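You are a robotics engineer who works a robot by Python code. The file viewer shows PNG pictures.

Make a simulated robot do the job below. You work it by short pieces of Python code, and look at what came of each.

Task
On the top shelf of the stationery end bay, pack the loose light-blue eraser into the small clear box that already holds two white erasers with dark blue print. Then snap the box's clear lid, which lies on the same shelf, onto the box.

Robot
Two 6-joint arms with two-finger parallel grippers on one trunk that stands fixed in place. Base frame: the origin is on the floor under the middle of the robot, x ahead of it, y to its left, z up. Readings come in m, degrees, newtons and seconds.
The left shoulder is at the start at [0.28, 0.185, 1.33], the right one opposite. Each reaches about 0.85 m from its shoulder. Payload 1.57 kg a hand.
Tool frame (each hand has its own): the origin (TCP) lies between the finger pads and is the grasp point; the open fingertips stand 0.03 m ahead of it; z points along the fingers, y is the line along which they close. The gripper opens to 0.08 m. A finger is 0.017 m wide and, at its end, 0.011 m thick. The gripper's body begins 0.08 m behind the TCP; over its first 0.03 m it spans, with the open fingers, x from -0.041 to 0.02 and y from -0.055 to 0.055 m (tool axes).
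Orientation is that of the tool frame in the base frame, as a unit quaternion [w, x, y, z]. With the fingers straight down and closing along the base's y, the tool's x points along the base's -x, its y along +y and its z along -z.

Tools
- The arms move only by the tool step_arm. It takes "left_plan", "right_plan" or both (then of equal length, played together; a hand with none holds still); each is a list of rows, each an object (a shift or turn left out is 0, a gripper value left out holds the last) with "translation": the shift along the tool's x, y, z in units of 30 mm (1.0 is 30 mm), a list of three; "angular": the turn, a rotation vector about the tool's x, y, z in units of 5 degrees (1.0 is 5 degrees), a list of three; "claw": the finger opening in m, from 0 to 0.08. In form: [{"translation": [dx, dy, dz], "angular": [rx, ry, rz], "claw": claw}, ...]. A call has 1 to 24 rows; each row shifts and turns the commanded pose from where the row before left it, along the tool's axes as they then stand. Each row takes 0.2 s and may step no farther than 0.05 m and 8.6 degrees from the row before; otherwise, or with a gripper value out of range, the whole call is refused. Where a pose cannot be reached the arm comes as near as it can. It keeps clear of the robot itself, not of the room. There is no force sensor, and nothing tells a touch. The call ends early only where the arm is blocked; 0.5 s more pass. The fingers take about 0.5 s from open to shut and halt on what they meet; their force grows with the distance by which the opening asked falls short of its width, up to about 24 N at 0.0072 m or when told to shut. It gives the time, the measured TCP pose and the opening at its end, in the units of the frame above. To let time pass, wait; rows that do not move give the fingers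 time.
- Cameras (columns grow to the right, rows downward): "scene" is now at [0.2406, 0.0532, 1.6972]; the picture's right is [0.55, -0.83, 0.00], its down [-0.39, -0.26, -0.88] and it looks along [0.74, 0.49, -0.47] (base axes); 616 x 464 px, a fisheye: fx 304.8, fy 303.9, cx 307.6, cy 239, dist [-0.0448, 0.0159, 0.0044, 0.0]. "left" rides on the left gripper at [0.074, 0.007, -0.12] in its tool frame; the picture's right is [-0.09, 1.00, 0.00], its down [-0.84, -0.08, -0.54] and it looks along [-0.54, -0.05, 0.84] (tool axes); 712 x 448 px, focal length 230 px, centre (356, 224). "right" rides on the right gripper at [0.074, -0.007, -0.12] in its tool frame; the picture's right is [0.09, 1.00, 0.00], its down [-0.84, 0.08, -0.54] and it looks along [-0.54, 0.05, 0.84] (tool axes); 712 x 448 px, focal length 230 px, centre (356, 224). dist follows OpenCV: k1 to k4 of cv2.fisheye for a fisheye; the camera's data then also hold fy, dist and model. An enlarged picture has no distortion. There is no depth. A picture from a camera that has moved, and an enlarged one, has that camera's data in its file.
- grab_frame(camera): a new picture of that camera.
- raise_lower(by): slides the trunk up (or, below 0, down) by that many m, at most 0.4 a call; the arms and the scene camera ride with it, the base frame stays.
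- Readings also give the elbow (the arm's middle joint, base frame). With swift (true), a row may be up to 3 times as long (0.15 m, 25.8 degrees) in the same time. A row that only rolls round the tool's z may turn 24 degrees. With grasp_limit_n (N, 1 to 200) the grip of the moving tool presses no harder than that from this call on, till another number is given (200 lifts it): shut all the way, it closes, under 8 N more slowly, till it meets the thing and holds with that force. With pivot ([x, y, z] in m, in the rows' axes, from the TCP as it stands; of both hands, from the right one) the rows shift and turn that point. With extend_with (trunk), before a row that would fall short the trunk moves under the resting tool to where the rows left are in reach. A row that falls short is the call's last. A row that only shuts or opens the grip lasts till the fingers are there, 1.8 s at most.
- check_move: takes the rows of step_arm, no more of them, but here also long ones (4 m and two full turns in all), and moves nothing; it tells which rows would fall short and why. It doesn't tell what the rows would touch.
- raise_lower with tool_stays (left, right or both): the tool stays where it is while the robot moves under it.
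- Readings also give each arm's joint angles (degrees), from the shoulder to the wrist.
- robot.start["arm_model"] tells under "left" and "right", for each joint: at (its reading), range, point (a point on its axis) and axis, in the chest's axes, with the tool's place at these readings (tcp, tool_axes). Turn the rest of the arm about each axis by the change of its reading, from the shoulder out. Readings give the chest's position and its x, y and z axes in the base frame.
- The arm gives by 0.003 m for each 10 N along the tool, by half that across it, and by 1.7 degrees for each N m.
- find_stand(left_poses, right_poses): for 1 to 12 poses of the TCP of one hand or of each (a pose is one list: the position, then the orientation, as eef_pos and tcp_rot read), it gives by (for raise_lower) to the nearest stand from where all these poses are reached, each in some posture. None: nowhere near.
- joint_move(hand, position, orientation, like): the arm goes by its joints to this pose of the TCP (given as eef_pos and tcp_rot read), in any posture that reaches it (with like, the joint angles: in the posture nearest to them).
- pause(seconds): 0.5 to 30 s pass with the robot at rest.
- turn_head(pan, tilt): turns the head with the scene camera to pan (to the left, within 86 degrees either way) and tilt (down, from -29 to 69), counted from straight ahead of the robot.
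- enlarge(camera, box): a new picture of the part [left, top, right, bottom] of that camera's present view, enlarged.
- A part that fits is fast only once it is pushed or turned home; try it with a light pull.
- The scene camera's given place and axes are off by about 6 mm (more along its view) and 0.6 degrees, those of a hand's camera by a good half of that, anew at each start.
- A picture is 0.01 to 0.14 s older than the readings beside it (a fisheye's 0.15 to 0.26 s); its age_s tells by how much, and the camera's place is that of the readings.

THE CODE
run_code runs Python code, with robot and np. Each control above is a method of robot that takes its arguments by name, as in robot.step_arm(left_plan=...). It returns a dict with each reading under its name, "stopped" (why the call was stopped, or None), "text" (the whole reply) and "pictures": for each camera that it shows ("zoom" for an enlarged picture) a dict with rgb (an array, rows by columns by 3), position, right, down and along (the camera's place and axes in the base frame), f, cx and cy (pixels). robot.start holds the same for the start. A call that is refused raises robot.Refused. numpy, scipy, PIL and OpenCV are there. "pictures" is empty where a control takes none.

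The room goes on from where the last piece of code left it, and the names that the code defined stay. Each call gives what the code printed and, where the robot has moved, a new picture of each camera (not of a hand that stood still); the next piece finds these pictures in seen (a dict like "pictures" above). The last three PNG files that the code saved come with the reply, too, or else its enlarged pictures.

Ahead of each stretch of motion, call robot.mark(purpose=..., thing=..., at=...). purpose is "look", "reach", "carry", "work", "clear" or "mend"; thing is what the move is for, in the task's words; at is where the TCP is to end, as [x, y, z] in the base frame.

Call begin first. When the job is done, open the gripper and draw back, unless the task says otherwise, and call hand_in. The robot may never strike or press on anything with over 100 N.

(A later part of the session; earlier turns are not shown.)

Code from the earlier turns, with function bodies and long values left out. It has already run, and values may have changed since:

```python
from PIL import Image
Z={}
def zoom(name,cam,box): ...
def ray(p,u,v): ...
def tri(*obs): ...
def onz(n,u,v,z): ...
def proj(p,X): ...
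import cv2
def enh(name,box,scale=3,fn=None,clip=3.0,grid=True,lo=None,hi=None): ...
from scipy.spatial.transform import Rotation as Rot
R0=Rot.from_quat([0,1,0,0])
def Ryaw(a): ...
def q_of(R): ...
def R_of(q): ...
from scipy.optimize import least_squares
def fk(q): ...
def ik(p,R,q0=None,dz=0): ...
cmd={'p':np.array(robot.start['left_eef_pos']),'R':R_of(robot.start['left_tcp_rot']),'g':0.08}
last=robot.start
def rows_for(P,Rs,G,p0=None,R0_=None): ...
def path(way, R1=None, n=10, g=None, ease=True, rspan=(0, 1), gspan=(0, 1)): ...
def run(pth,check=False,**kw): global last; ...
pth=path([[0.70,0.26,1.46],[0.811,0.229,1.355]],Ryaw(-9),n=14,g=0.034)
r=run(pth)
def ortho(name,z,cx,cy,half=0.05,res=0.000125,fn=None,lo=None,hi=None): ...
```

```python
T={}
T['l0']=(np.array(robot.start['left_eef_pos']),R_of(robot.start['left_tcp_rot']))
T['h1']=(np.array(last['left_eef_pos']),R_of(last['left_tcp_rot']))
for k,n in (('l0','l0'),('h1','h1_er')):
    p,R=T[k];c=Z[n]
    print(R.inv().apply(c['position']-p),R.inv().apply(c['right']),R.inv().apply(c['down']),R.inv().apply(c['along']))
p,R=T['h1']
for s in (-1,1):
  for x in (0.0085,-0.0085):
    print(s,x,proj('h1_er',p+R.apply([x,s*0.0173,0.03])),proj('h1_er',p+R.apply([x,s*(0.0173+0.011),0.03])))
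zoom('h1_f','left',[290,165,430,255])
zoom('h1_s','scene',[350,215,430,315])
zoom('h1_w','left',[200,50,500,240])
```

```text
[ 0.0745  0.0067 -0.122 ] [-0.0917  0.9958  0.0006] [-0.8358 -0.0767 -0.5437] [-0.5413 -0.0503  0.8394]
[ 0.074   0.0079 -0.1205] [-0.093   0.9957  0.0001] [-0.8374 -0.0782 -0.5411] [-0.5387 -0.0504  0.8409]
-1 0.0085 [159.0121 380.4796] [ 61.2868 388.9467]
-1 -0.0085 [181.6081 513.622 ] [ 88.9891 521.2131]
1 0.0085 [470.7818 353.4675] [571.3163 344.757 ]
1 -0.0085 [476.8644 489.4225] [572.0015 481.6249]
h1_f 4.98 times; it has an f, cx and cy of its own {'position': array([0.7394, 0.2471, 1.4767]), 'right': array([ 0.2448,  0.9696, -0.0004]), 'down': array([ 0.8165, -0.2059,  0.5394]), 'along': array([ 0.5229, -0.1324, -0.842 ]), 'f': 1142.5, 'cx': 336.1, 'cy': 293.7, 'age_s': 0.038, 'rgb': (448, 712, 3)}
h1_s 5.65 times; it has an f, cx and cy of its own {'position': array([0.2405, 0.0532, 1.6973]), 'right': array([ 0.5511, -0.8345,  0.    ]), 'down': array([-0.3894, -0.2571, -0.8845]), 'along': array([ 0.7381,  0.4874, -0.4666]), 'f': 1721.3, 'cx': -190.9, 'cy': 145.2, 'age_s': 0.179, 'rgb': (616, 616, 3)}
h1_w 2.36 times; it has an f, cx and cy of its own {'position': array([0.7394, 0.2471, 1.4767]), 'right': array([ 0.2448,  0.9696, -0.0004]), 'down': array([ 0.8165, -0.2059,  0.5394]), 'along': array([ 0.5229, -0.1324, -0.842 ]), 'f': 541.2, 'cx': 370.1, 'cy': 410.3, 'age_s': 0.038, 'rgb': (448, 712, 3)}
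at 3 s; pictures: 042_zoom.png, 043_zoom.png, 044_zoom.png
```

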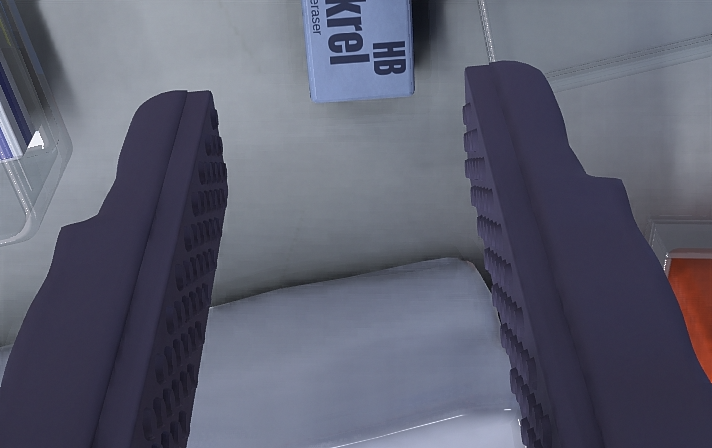

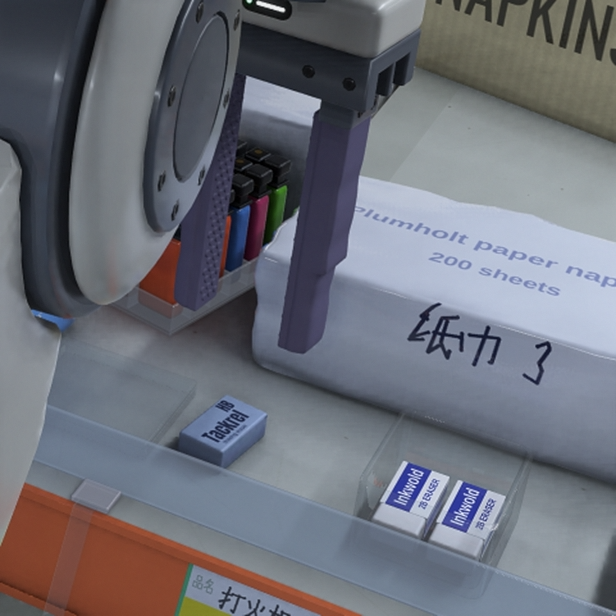

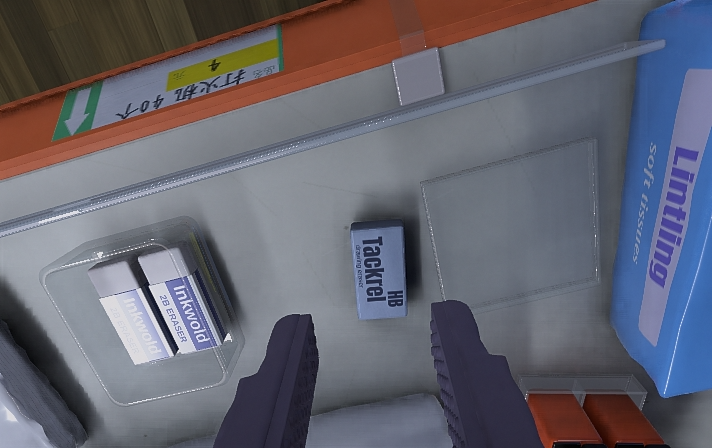

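```python
zoom('h1_s2','scene',[372,245,412,305])
a=enh('l_fing',(200,30,290,110),5,lo=20,hi=150);b=enh('l_fing',(430,20,520,100),5,lo=20,hi=150)
c=enh('h1_f',(140,70,230,150),5,lo=20,hi=150);d=enh('h1_f',(450,45,540,125),5,lo=20,hi=150)
Image.fromarray(np.vstack([np.hstack([a,b]),np.hstack([c,d])])).save('a.png')
enh('h1_s2',(100,60,460,420),2.5,'b.png',lo=30,hi=150)
a=enh('s_fing',(150,330,300,490),5,'c.png',lo=20,hi=110)
```

```text
h1_s2 7.54 times; it has an f, cx and cy of its own {'position': array([0.2405, 0.0532, 1.6973]), 'right': array([ 0.5511, -0.8345,  0.    ]), 'down': array([-0.3894, -0.2571, -0.8845]), 'along': array([ 0.7381,  0.4874, -0.4666]), 'f': 2297.9, 'cx': -359.0, 'cy': 18.3, 'age_s': 0.179, 'rgb': (616, 616, 3)}
at 3 s; pictures: a.png, b.png, c.png
```

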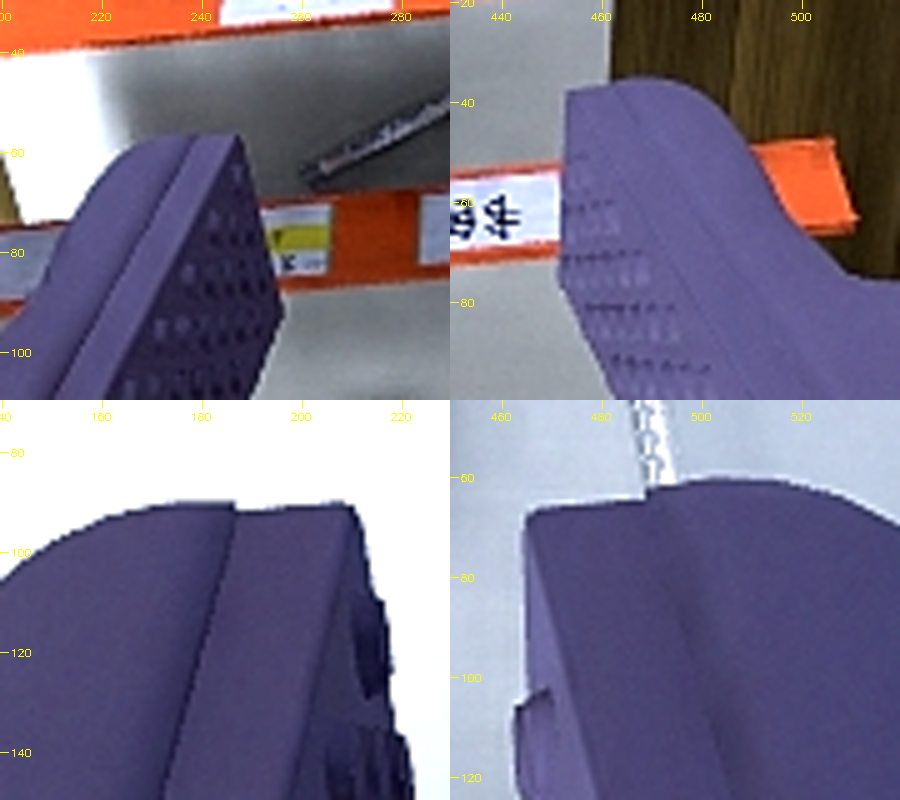

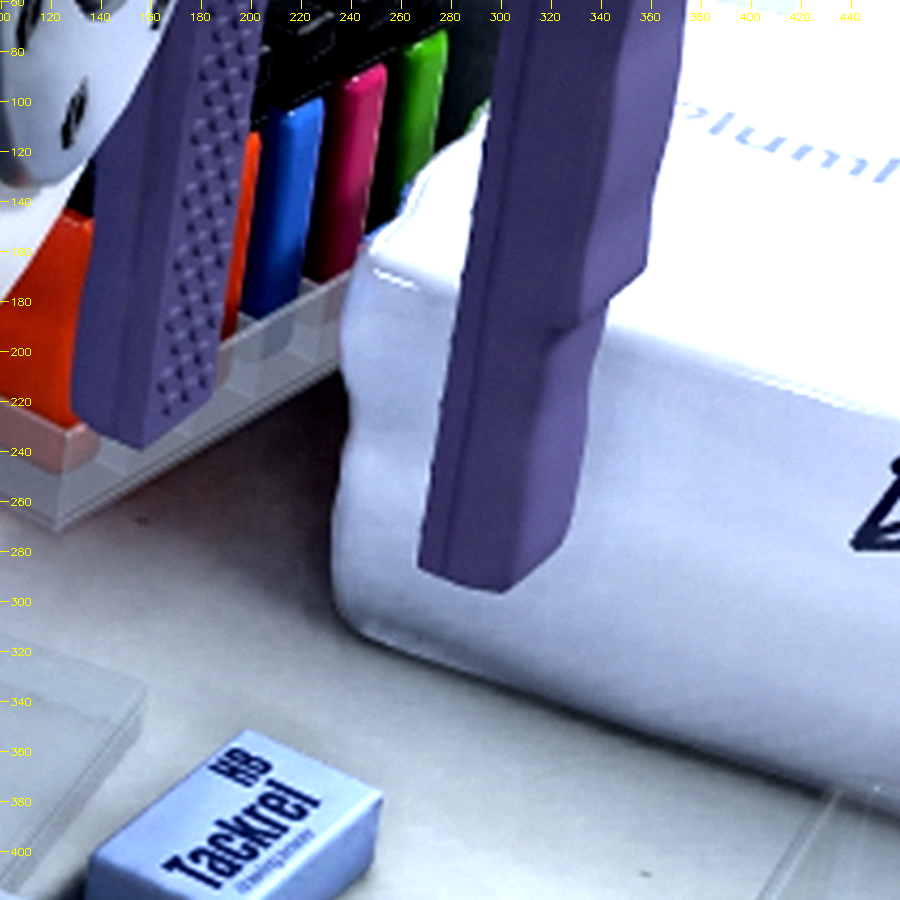

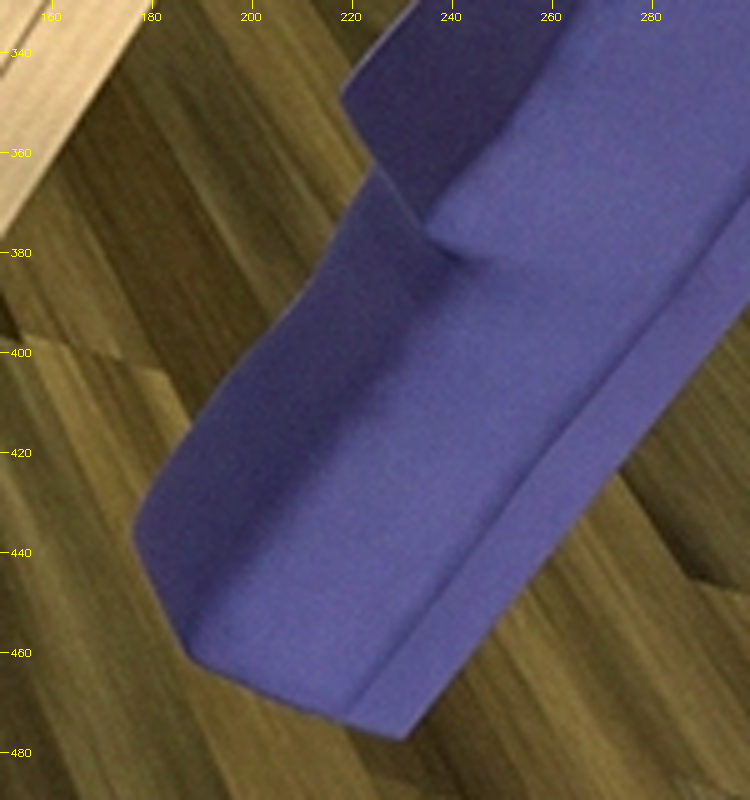

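```python
def camR(c):
    M=np.stack([c['right'],c['down'],c['along']],1);return Rot.from_matrix(M)
# nominal mount of left camera in the tool frame
Rm=(T['l0'][1].inv()*camR(Z['l0']));Rm=Rot.from_matrix(np.array([[-0.0925,0.9957,0.0],[-0.8370,-0.0777,-0.5416],[-0.5393,-0.0501,0.8406]]).T)
tm=np.array([0.074,0.007,-0.1212])
def toolpose(c):
    R=camR(c)*Rm.inv();return c['position']-R.apply(tm),R
print(toolpose(Z['l0'])[0],toolpose(Z['h1'])[0])
def kind(n):
    c=Z[n];return c.get('kind') or ('scene' if c['position'][0]<0.3 else ('right' if c['position'][1]<-0.05 else 'left'))
def corr(c,e):
    R=camR(c);R2=R*Rot.from_rotvec(e[3:]);M=R2.as_matrix();d=dict(c)
    d.update(position=c['position']+R.apply(e[:3]),right=M[:,0],down=M[:,1],along=M[:,2]);return d
W={'eFL':[('s_lid',412,253),('l0',390,324),('r0',326,250),('h1_er',432,347),('h1_s2',198,351)],
'eFR':[('s_lid',466,279),('l0',344,322),('h1_er',297,357),('h1_s2',253,377)],
'eNR':[('s_lid',405,326),('l0',342,265),('r0',331,192),('h1_er',276,114)],
'eNL':[('s_lid',349,302),('l0',387,267),('r0',364,200),('h1_er',422,103)],
'gtop':[('s_lid',52,222),('l0',568,226),('r0',580,183),('h1_w',665,43)],
'cNR':[('s_lid',252,409),('l0',385,165),('r0',411,116),('h1_w',392,62)],
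'cNL':[('s_lid',205,388),('l0',421,161),('r0',443,118),('h1_w',437,47)],
'cFL':[('s_lid',226,364),('l0',425,186),('r0',434,137),('h1_w',444,93)],
'cFR':[('s_lid',271,384),('l0',390,189),('r0',403,135),('h1_w',401,106)],
'lab1':[('s_lid',361,478),('l0',298,153),('r0',343,94),('h1_w',284,69)],
'lab2':[('s_lid',330,595),('l0',303,76),('r0',326,34),('h1_w',281,28)],
'lab3':[('s_box',253,485),('h1_w',53,141)],
'w1FL':[('s_box',218,220),('h1_box',497,292)],
'w2FR':[('s_box',354,267),('h1_box',336,329)],
'w2b':[('s_box',324,326),('h1_box',267,195)],
'lidFL':[('s_lid',197,176),('l0',566,316),('h1_lid',526,351)],
}
# (view, tool view, opening, side, xsign, u, v)
F=[('l_fing','l0',0.0799,-1,1,247,56.5),('l_fing','l0',0.0799,-1,-1,256.5,91.5),('l_fing','l0',0.0799,1,1,453,37.7),('l_fing','l0',0.0799,1,-1,451,77),
('h1_f','h1',0.0344,-1,1,210,90.5),('h1_f','h1',0.0344,1,1,464.7,66.7),
('h1_s2','h1',0.0344,1,1,157,239),('h1_s2','h1',0.0344,1,-1,184,221),('h1_s2','h1',0.0344,-1,1,267,286)]
def BA(W,F,verbose=True):
    global E,PT,FP
    names=list(W);x0=np.r_[np.zeros(18),0.0008,0.0085,0.03,np.concatenate([tri(*W[n])[0] for n in names])]
    def res(x,show=False):
        E_={'left':x[:6],'scene':x[6:12],'right':x[12:18]};out=[];C={}
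        def cam(n):
            if n not in C:C[n]=corr(Z[n],E_[kind(n)])
            return C[n]
        for i,n in enumerate(names):
            X=x[21+3*i:24+3*i]
            for v,u,w in W[n]:
                c=cam(v);dist=np.linalg.norm(X-c['position']);sig=np.hypot(1.2,c['f']*0.0003/dist)
                e=proj(c,X)-[u,w];out+=list(e/sig)
                if show and np.abs(e/sig).max()>1.5:print(n,v,e.round(1))
        for v,tv,g,s,xs,u,w in F:
            p,R=toolpose(Z[tv]);X=p+R.apply([xs*x[19],s*(g/2+x[18]),x[20]])
            c=cam(v);dist=np.linalg.norm(X-c['position']);sig=np.hypot(0.8,c['f']*0.0002/dist)
            e=proj(c,X)-[u,w];out+=list(e/sig)
            if show:print('F',v,s,xs,e.round(1))
        for k,sp,sr in (('left',.003,.35),('scene',.006,.6),('right',.003,.35)):
            out+=list(E_[k][:3]/sp)+list(np.degrees(E_[k][3:])/sr)
        out+=[(x[18]-.0008)/.0005,(x[19]-.0085)/.0004,(x[20]-.03)/.0007]
        return np.array(out)
    s=least_squares(res,x0,x_scale=0.001);x=s.x;res(x,verbose)
    cov=np.linalg.inv(s.jac.T@s.jac);sd=np.sqrt(np.diag(cov))
    E={'left':x[:6],'scene':x[6:12],'right':x[12:18]};FP=x[18:21]
    for k in E:print(k,(E[k][:3]*1000).round(1),np.degrees(E[k][3:]).round(2))
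    print('finger',FP,'cost',s.cost)
    PT={n:x[21+3*i:24+3*i] for i,n in enumerate(names)}
    for i,n in enumerate(names):print(n,PT[n],(sd[21+3*i:24+3*i]*1000).round(1))
BA(W,F)
def C(n): return corr(Z[n],E[kind(n)])
```

```text
[0.4589 0.3865 1.5398] [0.8111 0.2288 1.3553]
eNR s_lid [-0.   2.7]
eNR r0 [0.9 2.1]
cFL r0 [-2.   0.7]
lab3 s_box [-2.6  1. ]
lab3 h1_w [-1.9  2.3]
w1FL s_box [ 3.5 -1.8]
w1FL h1_box [ 2.4 -3.3]
F l_fing -1 1 [ 0.5 -0. ]
F l_fing -1 -1 [-0.3  0.6]
F l_fing 1 1 [0.1 0.6]
F l_fing 1 -1 [ 0.4 -1.3]
F h1_f -1 1 [-0.4 -0.4]
F h1_f 1 1 [-0.3  0.8]
F h1_s2 1 1 [-0.3  1.4]
F h1_s2 1 -1 [ 0.8 -2. ]
F h1_s2 -1 1 [-0.4  0.5]
left [-0.6  4.7  1.5] [ 0.19 -0.1   0.03]
scene [-5.3  0.4  1.8] [ 0.62  0.08 -0.05]
right [-0.8  0.9 -1.5] [-0.21 -0.11  0.04]
finger [0.0009 0.0081 0.0301] cost 39.430087016169246
eFL [0.8299 0.2386 1.2744] [0.5 0.3 1. ]
eFR [0.8262 0.2191 1.2745] [0.5 0.3 1. ]
eNR [0.7915 0.2254 1.2744] [0.4 0.3 0.9]
eNL [0.795  0.2447 1.2737] [0.5 0.3 1. ]
gtop [0.7591 0.328  1.2919] [0.5 0.5 0.9]
cNR [0.7447 0.2523 1.2642] [0.5 0.4 0.9]
cNL [0.7441 0.2675 1.2652] [0.5 0.4 0.9]
cFL [0.7569 0.2672 1.2661] [0.5 0.4 0.9]
cFR [0.7574 0.2523 1.2652] [0.5 0.4 0.9]
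lab1 [0.7378 0.216  1.2605] [0.5 0.4 0.9]
lab2 [0.7233 0.2155 1.229 ] [0.5 0.5 1. ]
lab3 [0.7381 0.1267 1.26  ] [0.5 0.6 1.1]
w1FL [0.8202 0.1613 1.28  ] [0.5 0.4 1.1]
w2FR [0.8213 0.1238 1.2779] [0.5 0.5 1.1]
w2b [0.7915 0.1243 1.2772] [0.5 0.5 1. ]
lidFL [0.8372 0.316  1.2699] [0.7 0.5 1.1]
at 3 s; pictures: none, as the robot has not moved
```

```python
print('shelf pts')
print('speck',tri((C('s_lid'),478,359),(C('h1_w'),233,297)))
print('eraser near bottom R',tri((C('s_lid'),404,350),(C('h1_er'),280,93)))
print('guard bot',tri((C('s_lid'),47,298),(C('l0'),570,177),(C('r0'),545,147)))
ortho(C('h1_w'),1.269,0.81,0.26,half=0.07,res=0.000175,fn='a.png',lo=60,hi=190)
a=ortho(C('h1_box'),1.297,0.80,0.143,half=0.04,res=0.00016,lo=60,hi=230);b=ortho(C('s_box'),1.297,0.80,0.143,half=0.04,res=0.00016,lo=80,hi=160)
c=ortho(C('h1_box'),1.263,0.80,0.143,half=0.04,res=0.00016,lo=60,hi=230);d=ortho(C('s_box'),1.263,0.80,0.143,half=0.04,res=0.00016,lo=80,hi=160)
Image.fromarray(np.vstack([np.hstack([a,b]),np.hstack([c,d])])).save('b.png')
```

```text
shelf pts
speck (array([0.7927, 0.1902, 1.2839]), [14.5, 14.5])
eraser near bottom R (array([0.7909, 0.2253, 1.267 ]), [0.6, 0.6])
guard bot (array([0.7579, 0.328 , 1.2652]), [0.6, 0.2, 0.4])
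at 3 s; pictures: a.png, b.png
```

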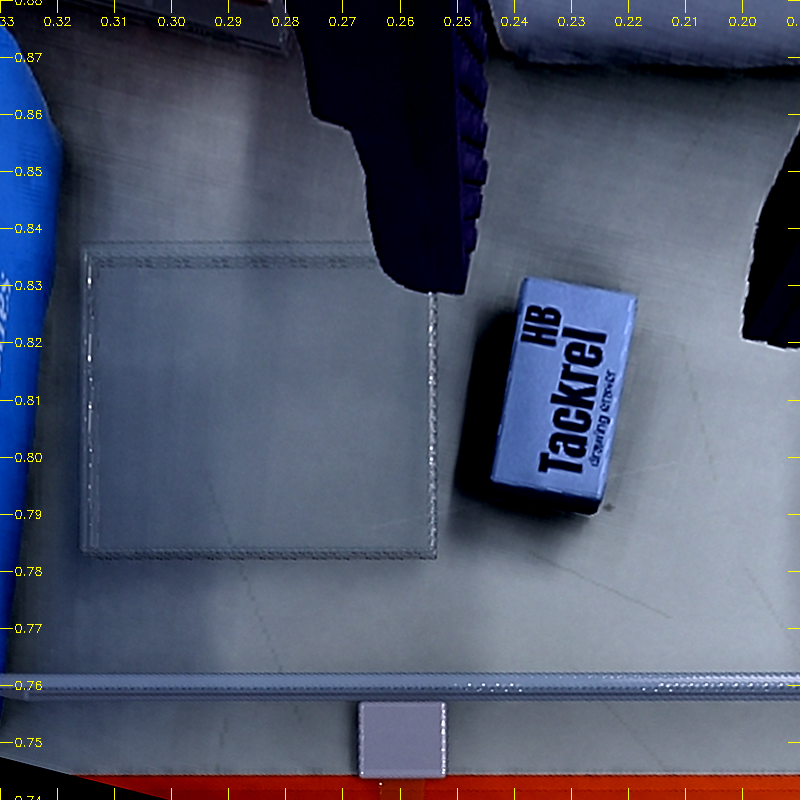

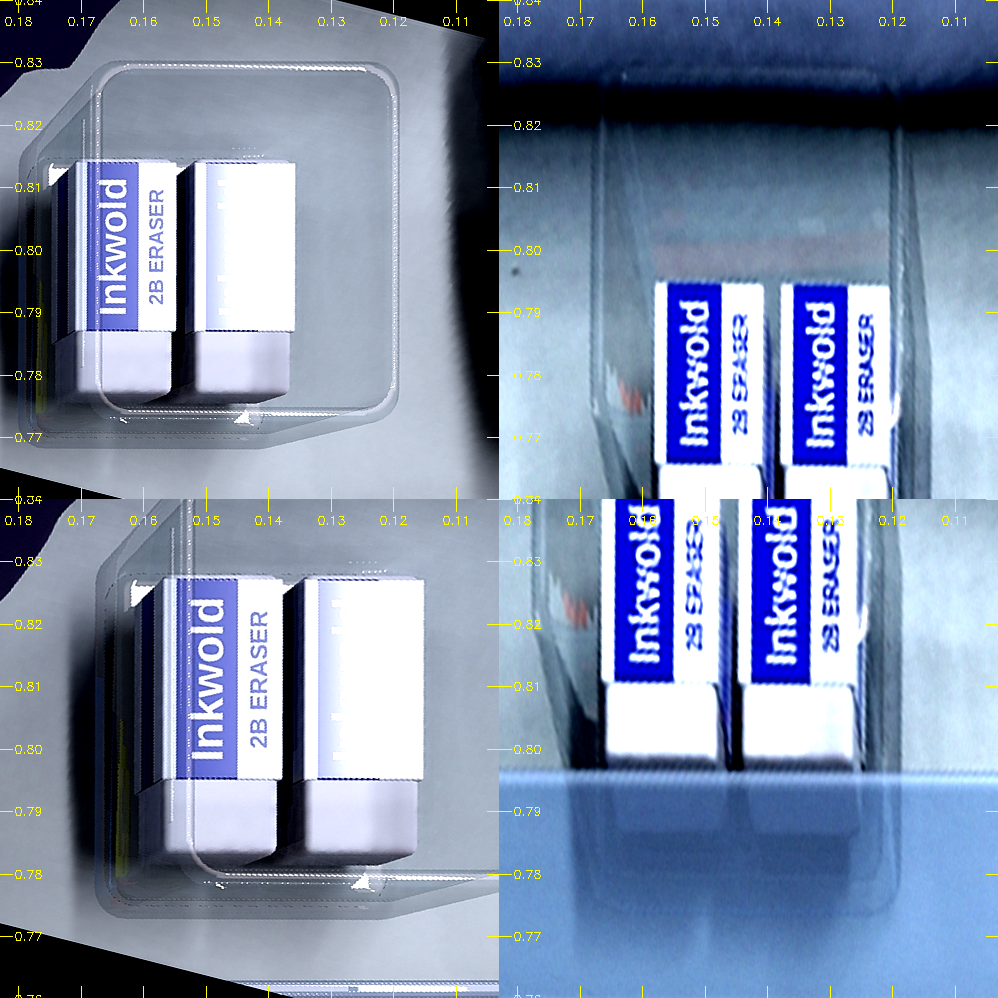

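```python
ec=np.mean([PT[k] for k in ('eFL','eFR','eNR','eNL')],0)
av=(PT['eFL']+PT['eFR']-PT['eNL']-PT['eNR']);yaw_e=np.degrees(np.arctan2(av[1],av[0]));print(ec,yaw_e)
av=np.array([np.cos(np.radians(yaw_e)),np.sin(np.radians(yaw_e)),0]);nv=np.array([-av[1],av[0],0])
g0=ec+0.003*av-0.004*nv
robot.mark(purpose='reach',thing='loose light-blue eraser',at=[g0[0],g0[1],1.296])
r=run(path([[g0[0],g0[1],1.311]],Ryaw(yaw_e),n=5))
zoom('h2_er','left',[305,135,425,215])
zoom('h2_lid','left',[365,115,515,220])
zoom('h2_box','left',[160,150,310,265])
print(toolpose(Z['h2_er'])[0],cmd['p'])
```

```text
[0.8106 0.2319 1.2743] -10.169262199839752
t 4.7 stopped None pos [0.8133, 0.2271, 1.3115] err mm [ 0.4 -0.4  0.5] rot err [-0.09  0.24 -0.04] grip 0.0346 chest z 1.3299
h2_er 5.60 times; it has an f, cx and cy of its own {'position': array([0.7421, 0.2461, 1.4314]), 'right': array([ 0.2675,  0.9636, -0.0018]), 'down': array([ 0.8121, -0.2244,  0.5387]), 'along': array([ 0.5186, -0.1456, -0.8426]), 'f': 1285.3, 'cx': 305.6, 'cy': 498.4, 'age_s': 0.032, 'rgb': (448, 712, 3)}
h2_lid 4.27 times; it has an f, cx and cy of its own {'position': array([0.7421, 0.2461, 1.4314]), 'right': array([ 0.2675,  0.9636, -0.0018]), 'down': array([ 0.8121, -0.2244,  0.5387]), 'along': array([ 0.5186, -0.1456, -0.8426]), 'f': 979.3, 'cx': -2.4, 'cy': 465.1, 'age_s': 0.032, 'rgb': (448, 712, 3)}
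h2_box 3.90 times; it has an f, cx and cy of its own {'position': array([0.7421, 0.2461, 1.4314]), 'right': array([ 0.2675,  0.9636, -0.0018]), 'down': array([ 0.8121, -0.2244,  0.5387]), 'along': array([ 0.5186, -0.1456, -0.8426]), 'f': 894.1, 'cx': 827.4, 'cy': 288.3, 'age_s': 0.032, 'rgb': (448, 712, 3)}
[0.8132 0.226  1.3099] [0.8129 0.2275 1.311 ]
at 5 s; pictures: scene, left, 047_zoom.png, 048_zoom.png, 049_zoom.png
```

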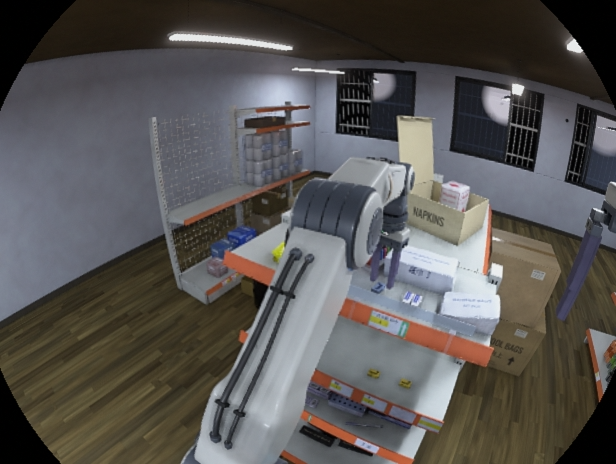

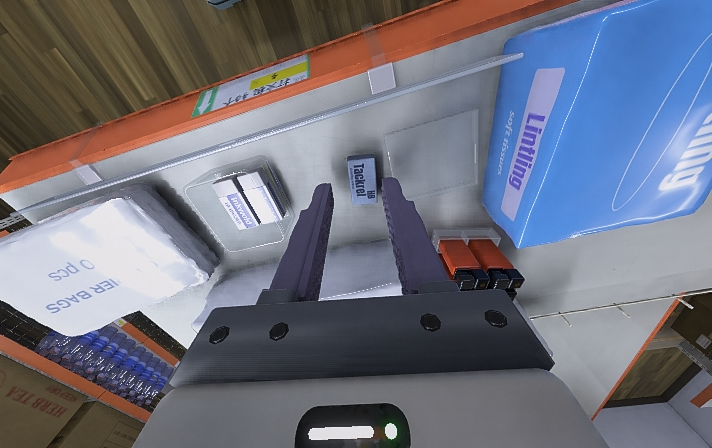

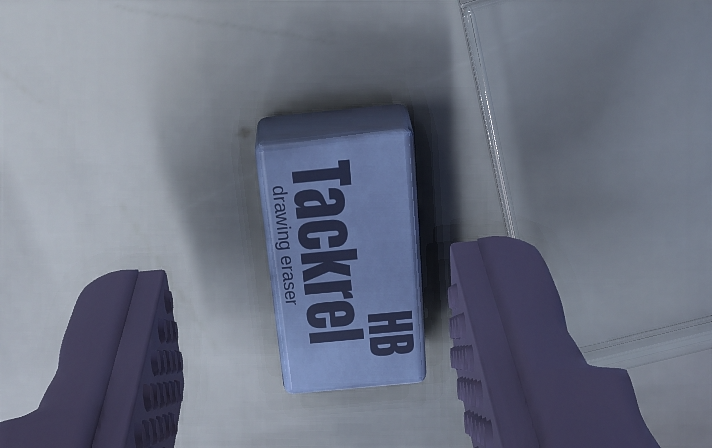

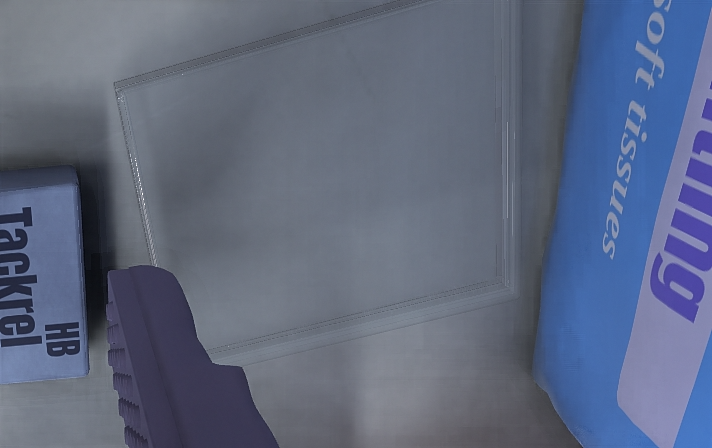

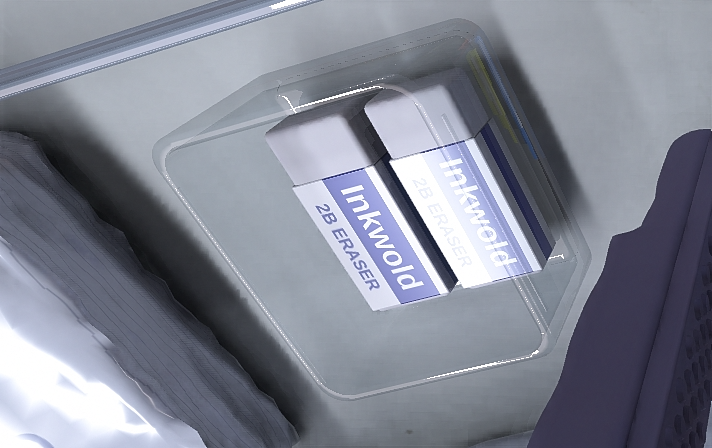

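```python
TP={'l':(np.array([0.4589,0.3866,1.5395]),R0),'h1':(np.array([0.8111,0.2286,1.3555]),Ryaw(-8.9))}
def best_pose(c):
    pc,Rc=toolpose(c);pr=np.array(last['left_eef_pos']);Rr=R_of(last['left_tcp_rot'])
    p=(pc+pr+2*cmd['p'])/4
    rv=((Rc*cmd['R'].inv()).as_rotvec()+(Rr*cmd['R'].inv()).as_rotvec())/4
    return p,Rot.from_rotvec(rv)*cmd['R']
def setpose(prefix,pose):
    p,R=pose;M=(R*Rm).as_matrix()
    for n in Z:
        if n.startswith(prefix) and kind(n)=='left':
            Z[n]=dict(Z[n]);Z[n].update(position=p+R.apply(tm),right=M[:,0],down=M[:,1],along=M[:,2])
Z['h2']=seen['left'];TP['h2']=best_pose(Z['h2']);setpose('h2',TP['h2']);print(TP['h2'][0])
for k,(u,v) in {'eNR':(255,143),'eNL':(414,126),'eFL':(427,382),'eFR':(285,394)}.items():
    print(k,proj(C('h2_er'),PT[k]).round(1),(u,v),onz(C('h2_er'),u,v,1.2743))
print('speck',tri((C('h1_er'),264,106),(C('h2_er'),245,132)))
zoom('h2_s','scene',[350,260,410,320])
print('speck',tri((C('h1_er'),264,106),(C('h2_er'),245,132)), proj(C('s_lid'),onz(C('h2_er'),245,132,1.263)))
ortho(C('h2_lid'),1.270,0.81,0.28,half=0.045,res=0.0001,fn='a.png',lo=70,hi=150)
enh('h2_s',(0,100,400,400),2.4,'b.png',lo=50,hi=150);
```

```text
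[0.8131 0.227  1.3109]
eNR [253.5 144.9] (255, 143) [0.7913 0.2256 1.2743]
eNL [410.2 129.5] (414, 126) [0.7946 0.2452 1.2743]
eFL [424.3 383.6] (427, 382) [0.8298 0.239  1.2743]
eFR [281.9 394.5] (285, 394) [0.8263 0.2195 1.2743]
speck (array([0.7934, 0.2228, 1.2602]), [0.3, 0.3])
h2_s 7.54 times; it has an f, cx and cy of its own {'position': array([0.2407, 0.0532, 1.6972]), 'right': array([ 0.551 , -0.8345, -0.0001]), 'down': array([-0.3895, -0.2571, -0.8844]), 'along': array([ 0.738 ,  0.4874, -0.4667]), 'f': 2297.9, 'cx': -268.7, 'cy': -101.8, 'age_s': 0.206, 'rgb': (616, 616, 3)}
speck (array([0.7934, 0.2228, 1.2602]), [0.3, 0.3]) [408.7607 359.5359]
at 5 s; pictures: a.png, b.png
```

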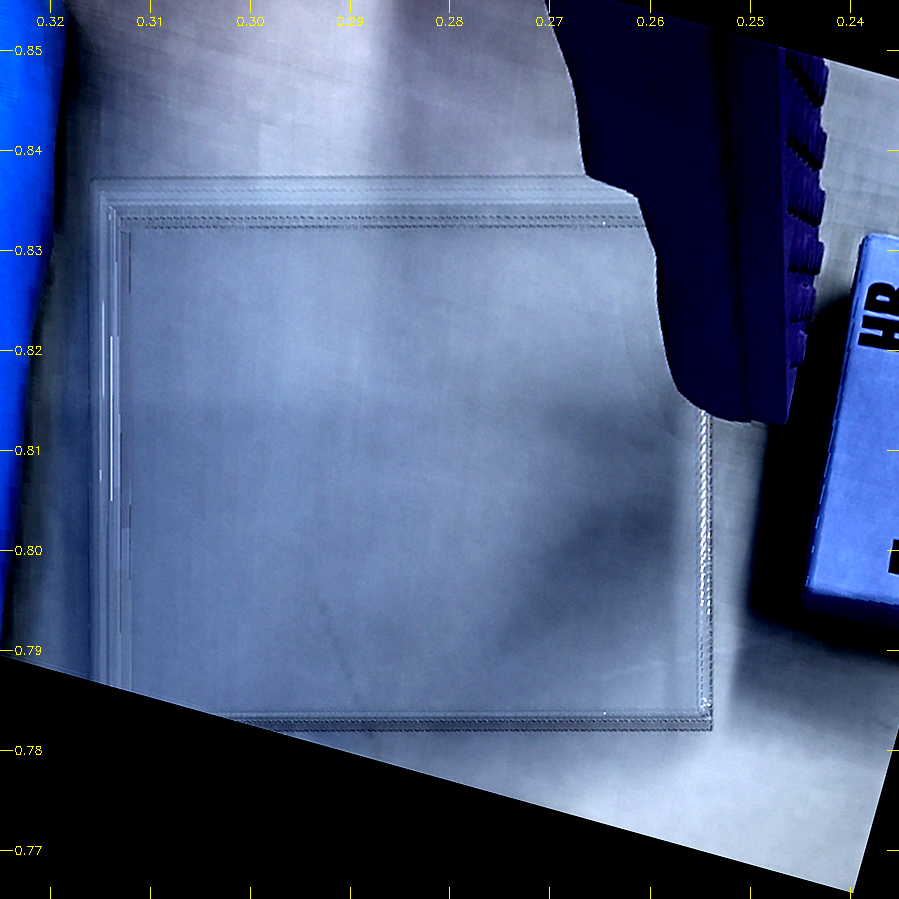

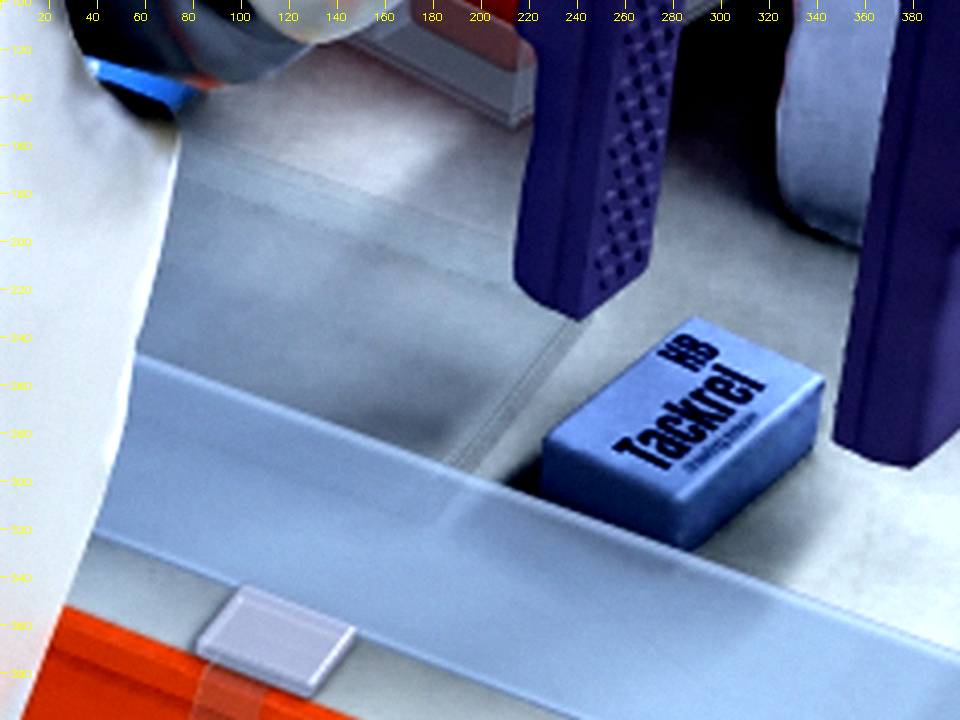

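```python
p1=np.array([g0[0],g0[1]+0.0003,1.3012])
P,Rs,G=path([p1],n=3)
P.append(p1);Rs.append(Rs[-1]);G.append(0.023)
r=run((P,Rs,G),grasp_limit_n=12)
zoom('h3_er','left',[305,135,425,215]);zoom('h3_s','scene',[350,260,410,320])
TP['h3']=best_pose(Z['h3_er']);setpose('h3',TP['h3']);print(TP['h3'][0])
```

```text
t 6.4 stopped None pos [0.8143, 0.2269, 1.3021] err mm [ 1.4 -0.9  0.9] rot err [ 0.01  0.11 -0.04] grip 0.0246 chest z 1.3299
h3_er 5.60 times; it has an f, cx and cy of its own {'position': array([0.7408, 0.2473, 1.4232]), 'right': array([ 0.2658,  0.9641, -0.0016]), 'down': array([ 0.8132, -0.2233,  0.5375]), 'along': array([ 0.5178, -0.1442, -0.8433]), 'f': 1285.3, 'cx': 305.6, 'cy': 498.4, 'age_s': 0.032, 'rgb': (448, 712, 3)}
h3_s 7.54 times; it has an f, cx and cy of its own {'position': array([0.2407, 0.0532, 1.6972]), 'right': array([ 0.551 , -0.8345,  0.    ]), 'down': array([-0.3894, -0.2571, -0.8844]), 'along': array([ 0.738 ,  0.4874, -0.4667]), 'f': 2297.9, 'cx': -268.7, 'cy': -101.8, 'age_s': 0.206, 'rgb': (616, 616, 3)}
[0.813  0.2275 1.3015]
at 6 s; pictures: scene, left, 053_zoom.png, 054_zoom.png
```

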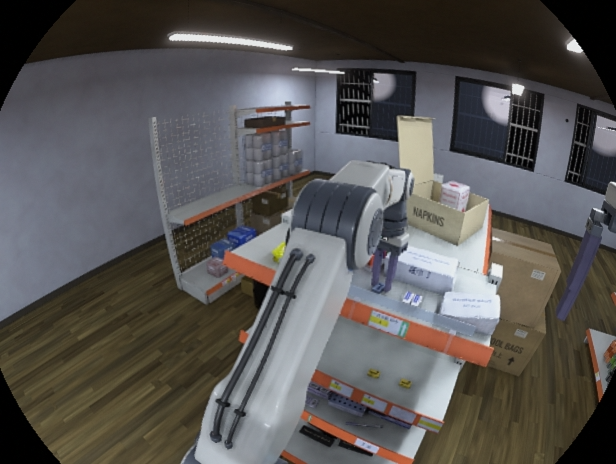

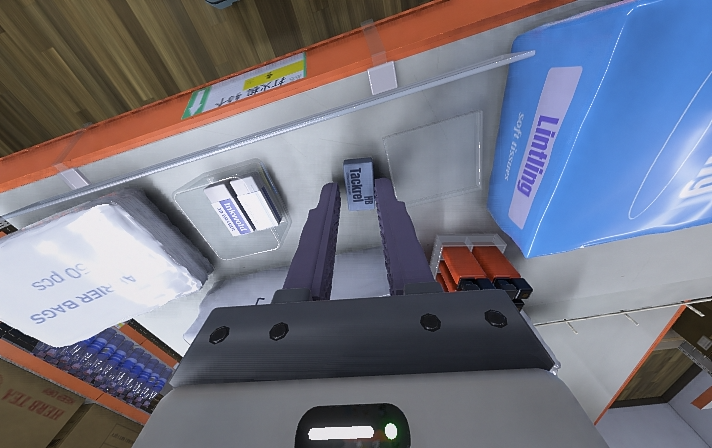

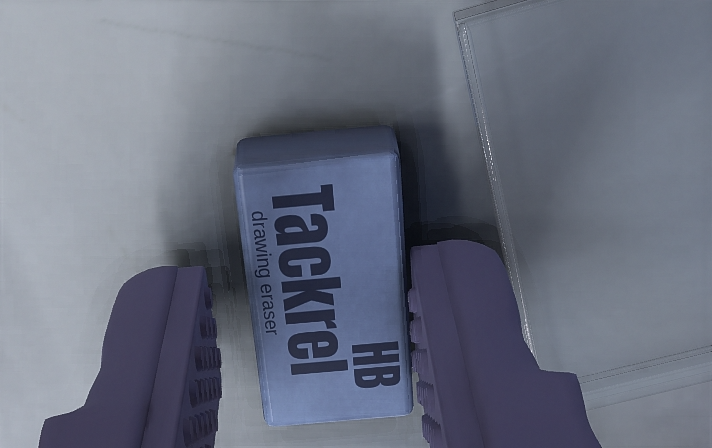

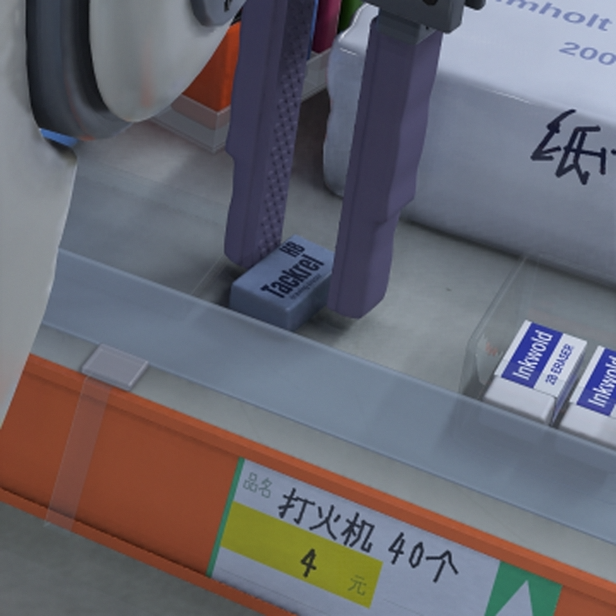

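```python
p2=np.array([g0[0],g0[1]-0.0010,1.2958])
P=[np.array([p2[0],p2[1],1.2995]),p2,p2];Rs=[cmd['R']]*3;G=[None,None,0.0]
r=run((P,Rs,G),grasp_limit_n=12)
zoom('h4_er','left',[305,135,425,215]);zoom('h4_s','scene',[350,260,410,320])
TP['h4']=best_pose(Z['h4_er']);setpose('h4',TP['h4']);print(TP['h4'][0])
```

```text
t 7.7 stopped None pos [0.8138, 0.2257, 1.2977] err mm [ 0.9 -0.8  1.9] rot err [ 0.01  0.11 -0.04] grip 0.0192 chest z 1.3299
h4_er 5.60 times; it has an f, cx and cy of its own {'position': array([0.7418, 0.2461, 1.4181]), 'right': array([ 0.2675,  0.9636, -0.0009]), 'down': array([ 0.8124, -0.2251,  0.5379]), 'along': array([ 0.5182, -0.1446, -0.843 ]), 'f': 1285.3, 'cx': 305.6, 'cy': 498.4, 'age_s': 0.033, 'rgb': (448, 712, 3)}
h4_s 7.54 times; it has an f, cx and cy of its own {'position': array([0.2406, 0.0532, 1.6972]), 'right': array([ 0.551 , -0.8345,  0.    ]), 'down': array([-0.3894, -0.2571, -0.8844]), 'along': array([ 0.738 ,  0.4874, -0.4667]), 'f': 2297.9, 'cx': -268.7, 'cy': -101.8, 'age_s': 0.207, 'rgb': (616, 616, 3)}
[0.8131 0.2262 1.2965]
at 8 s; pictures: scene, left, 057_zoom.png, 058_zoom.png
```

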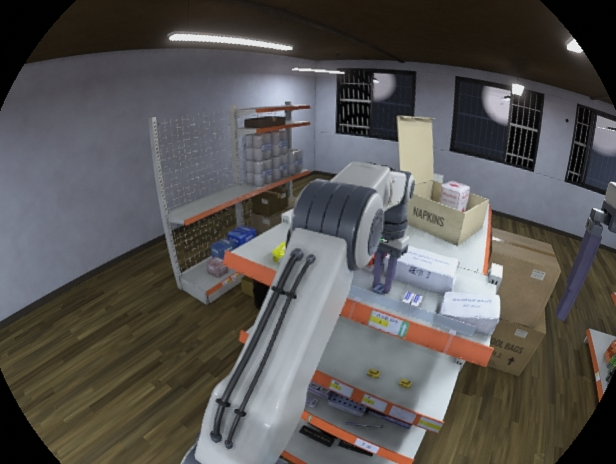

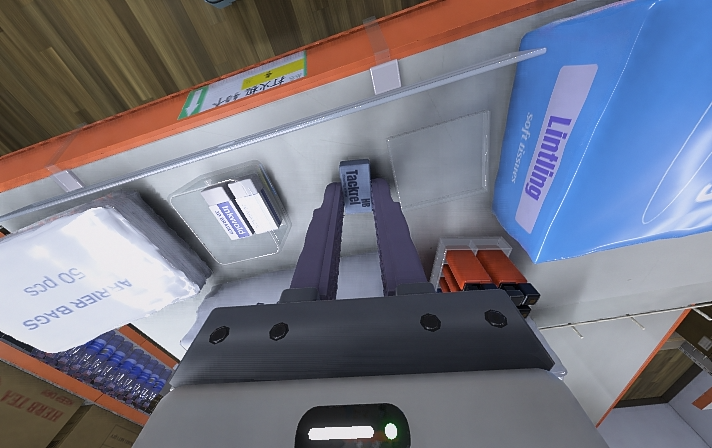

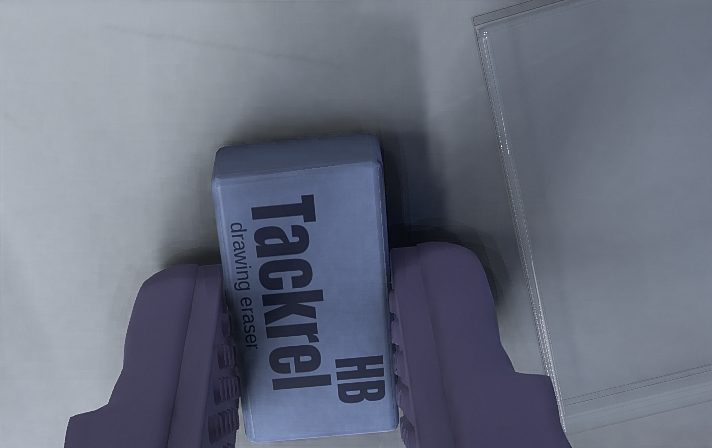

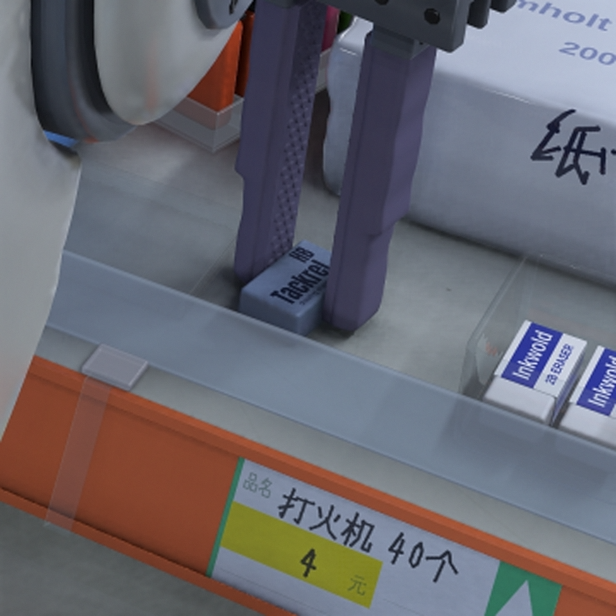

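```python
p,R=TP['h4']
cs=np.array([R.inv().apply(onz(C('h4_er'),u,v,1.2743)-p) for u,v in [(210,180),(383,161),(399,432),(246,444)]]);print(cs,cs.mean(0))
eoff=cs.mean(0)*[1,0,0]
BC=np.array([0.8012,0.1437,0])
Rb=Ryaw(-90);pb=BC-Rb.apply(eoff)+[0,0,1.342];print(pb)
robot.mark(purpose='carry',thing='light-blue eraser into the small clear box',at=[pb[0],pb[1],1.312])
p0=cmd['p']
pth=path([p0+[0,0,0.06],[0.806,0.20,1.358],[pb[0],pb[1]+0.005,1.358],pb],Rb,n=16,rspan=(0.12,0.97))
print(np.array(pth[0]),[round(np.degrees((a.inv()*b).magnitude()),1) for a,b in zip(pth[1][:-1],pth[1][1:])])
run(pth,check=True)
```

```text
[[ 0.0217 -0.0098  0.0222]
 [ 0.022   0.0102  0.0222]
 [-0.0137  0.0101  0.0221]
 [-0.0137 -0.0099  0.0221]] [0.0041 0.0001 0.0222]
[0.8012 0.1396 1.342 ]
[[0.8129 0.2264 1.2996]
 [0.8128 0.2262 1.3051]
 [0.8127 0.2256 1.3121]
 [0.8123 0.2241 1.3202]
 [0.8118 0.2214 1.3289]
 [0.8108 0.2165 1.3376]
 [0.8095 0.2092 1.3448]
 [0.808  0.1999 1.3499]
 [0.8065 0.1897 1.3527]
 [0.8052 0.1794 1.3539]
 [0.804  0.1695 1.3539]
 [0.803  0.1604 1.3529]
 [0.8022 0.1525 1.351 ]
 [0.8016 0.146  1.3485]
 [0.8013 0.1416 1.3452]
 [0.8012 0.1396 1.342 ]] [np.float64(0.0), np.float64(0.5), np.float64(6.0), np.float64(6.7), np.float64(7.2), np.float64(7.6), np.float64(7.7), np.float64(7.7), np.float64(7.6), np.float64(7.2), np.float64(6.7), np.float64(6.0), np.float64(5.1), np.float64(3.9), np.float64(0.0)]
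every row is in reach
at 8 s; pictures: scene
```

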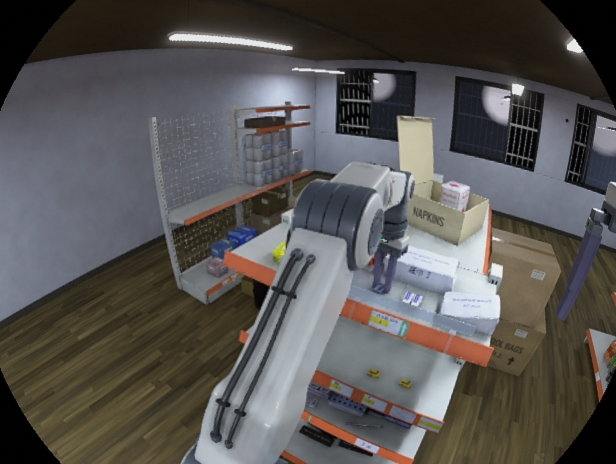

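```python
r=run(pth)
zoom('h5_box','left',[285,115,435,225]);zoom('h5_s','scene',[380,255,445,320]);zoom('h5_w','left',[200,0,520,240])
TP['h5']=best_pose(Z['h5_box']);setpose('h5',TP['h5']);print(TP['h5'][0])
```

```text
t 11.3 stopped None pos [0.8012, 0.1402, 1.3431] err mm [0.  0.6 1.1] rot err [ 0.16 -0.   -0.08] grip 0.0192 chest z 1.3299
h5_box 4.07 times; it has an f, cx and cy of its own {'position': array([0.8071, 0.2137, 1.4636]), 'right': array([ 0.9957, -0.0924,  0.0008]), 'down': array([-0.0783, -0.8378,  0.5404]), 'along': array([-0.0494, -0.5382, -0.8414]), 'f': 934.7, 'cx': 339.7, 'cy': 443.9, 'age_s': 0.034, 'rgb': (448, 712, 3)}
h5_s 7.54 times; it has an f, cx and cy of its own {'position': array([0.2406, 0.0531, 1.6972]), 'right': array([ 0.551 , -0.8345, -0.0001]), 'down': array([-0.3894, -0.2571, -0.8844]), 'along': array([ 0.738 ,  0.4874, -0.4666]), 'f': 2297.9, 'cx': -550.5, 'cy': -96.7, 'age_s': 0.208, 'rgb': (616, 616, 3)}
h5_w 1.87 times; it has an f, cx and cy of its own {'position': array([0.8071, 0.2137, 1.4636]), 'right': array([ 0.9957, -0.0924,  0.0008]), 'down': array([-0.0783, -0.8378,  0.5404]), 'along': array([-0.0494, -0.5382, -0.8414]), 'f': 428.4, 'cx': 348.5, 'cy': 418.1, 'age_s': 0.034, 'rgb': (448, 712, 3)}
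[0.801  0.1398 1.3423]
at 11 s; pictures: scene, left, 063_zoom.png, 064_zoom.png, 065_zoom.png
```

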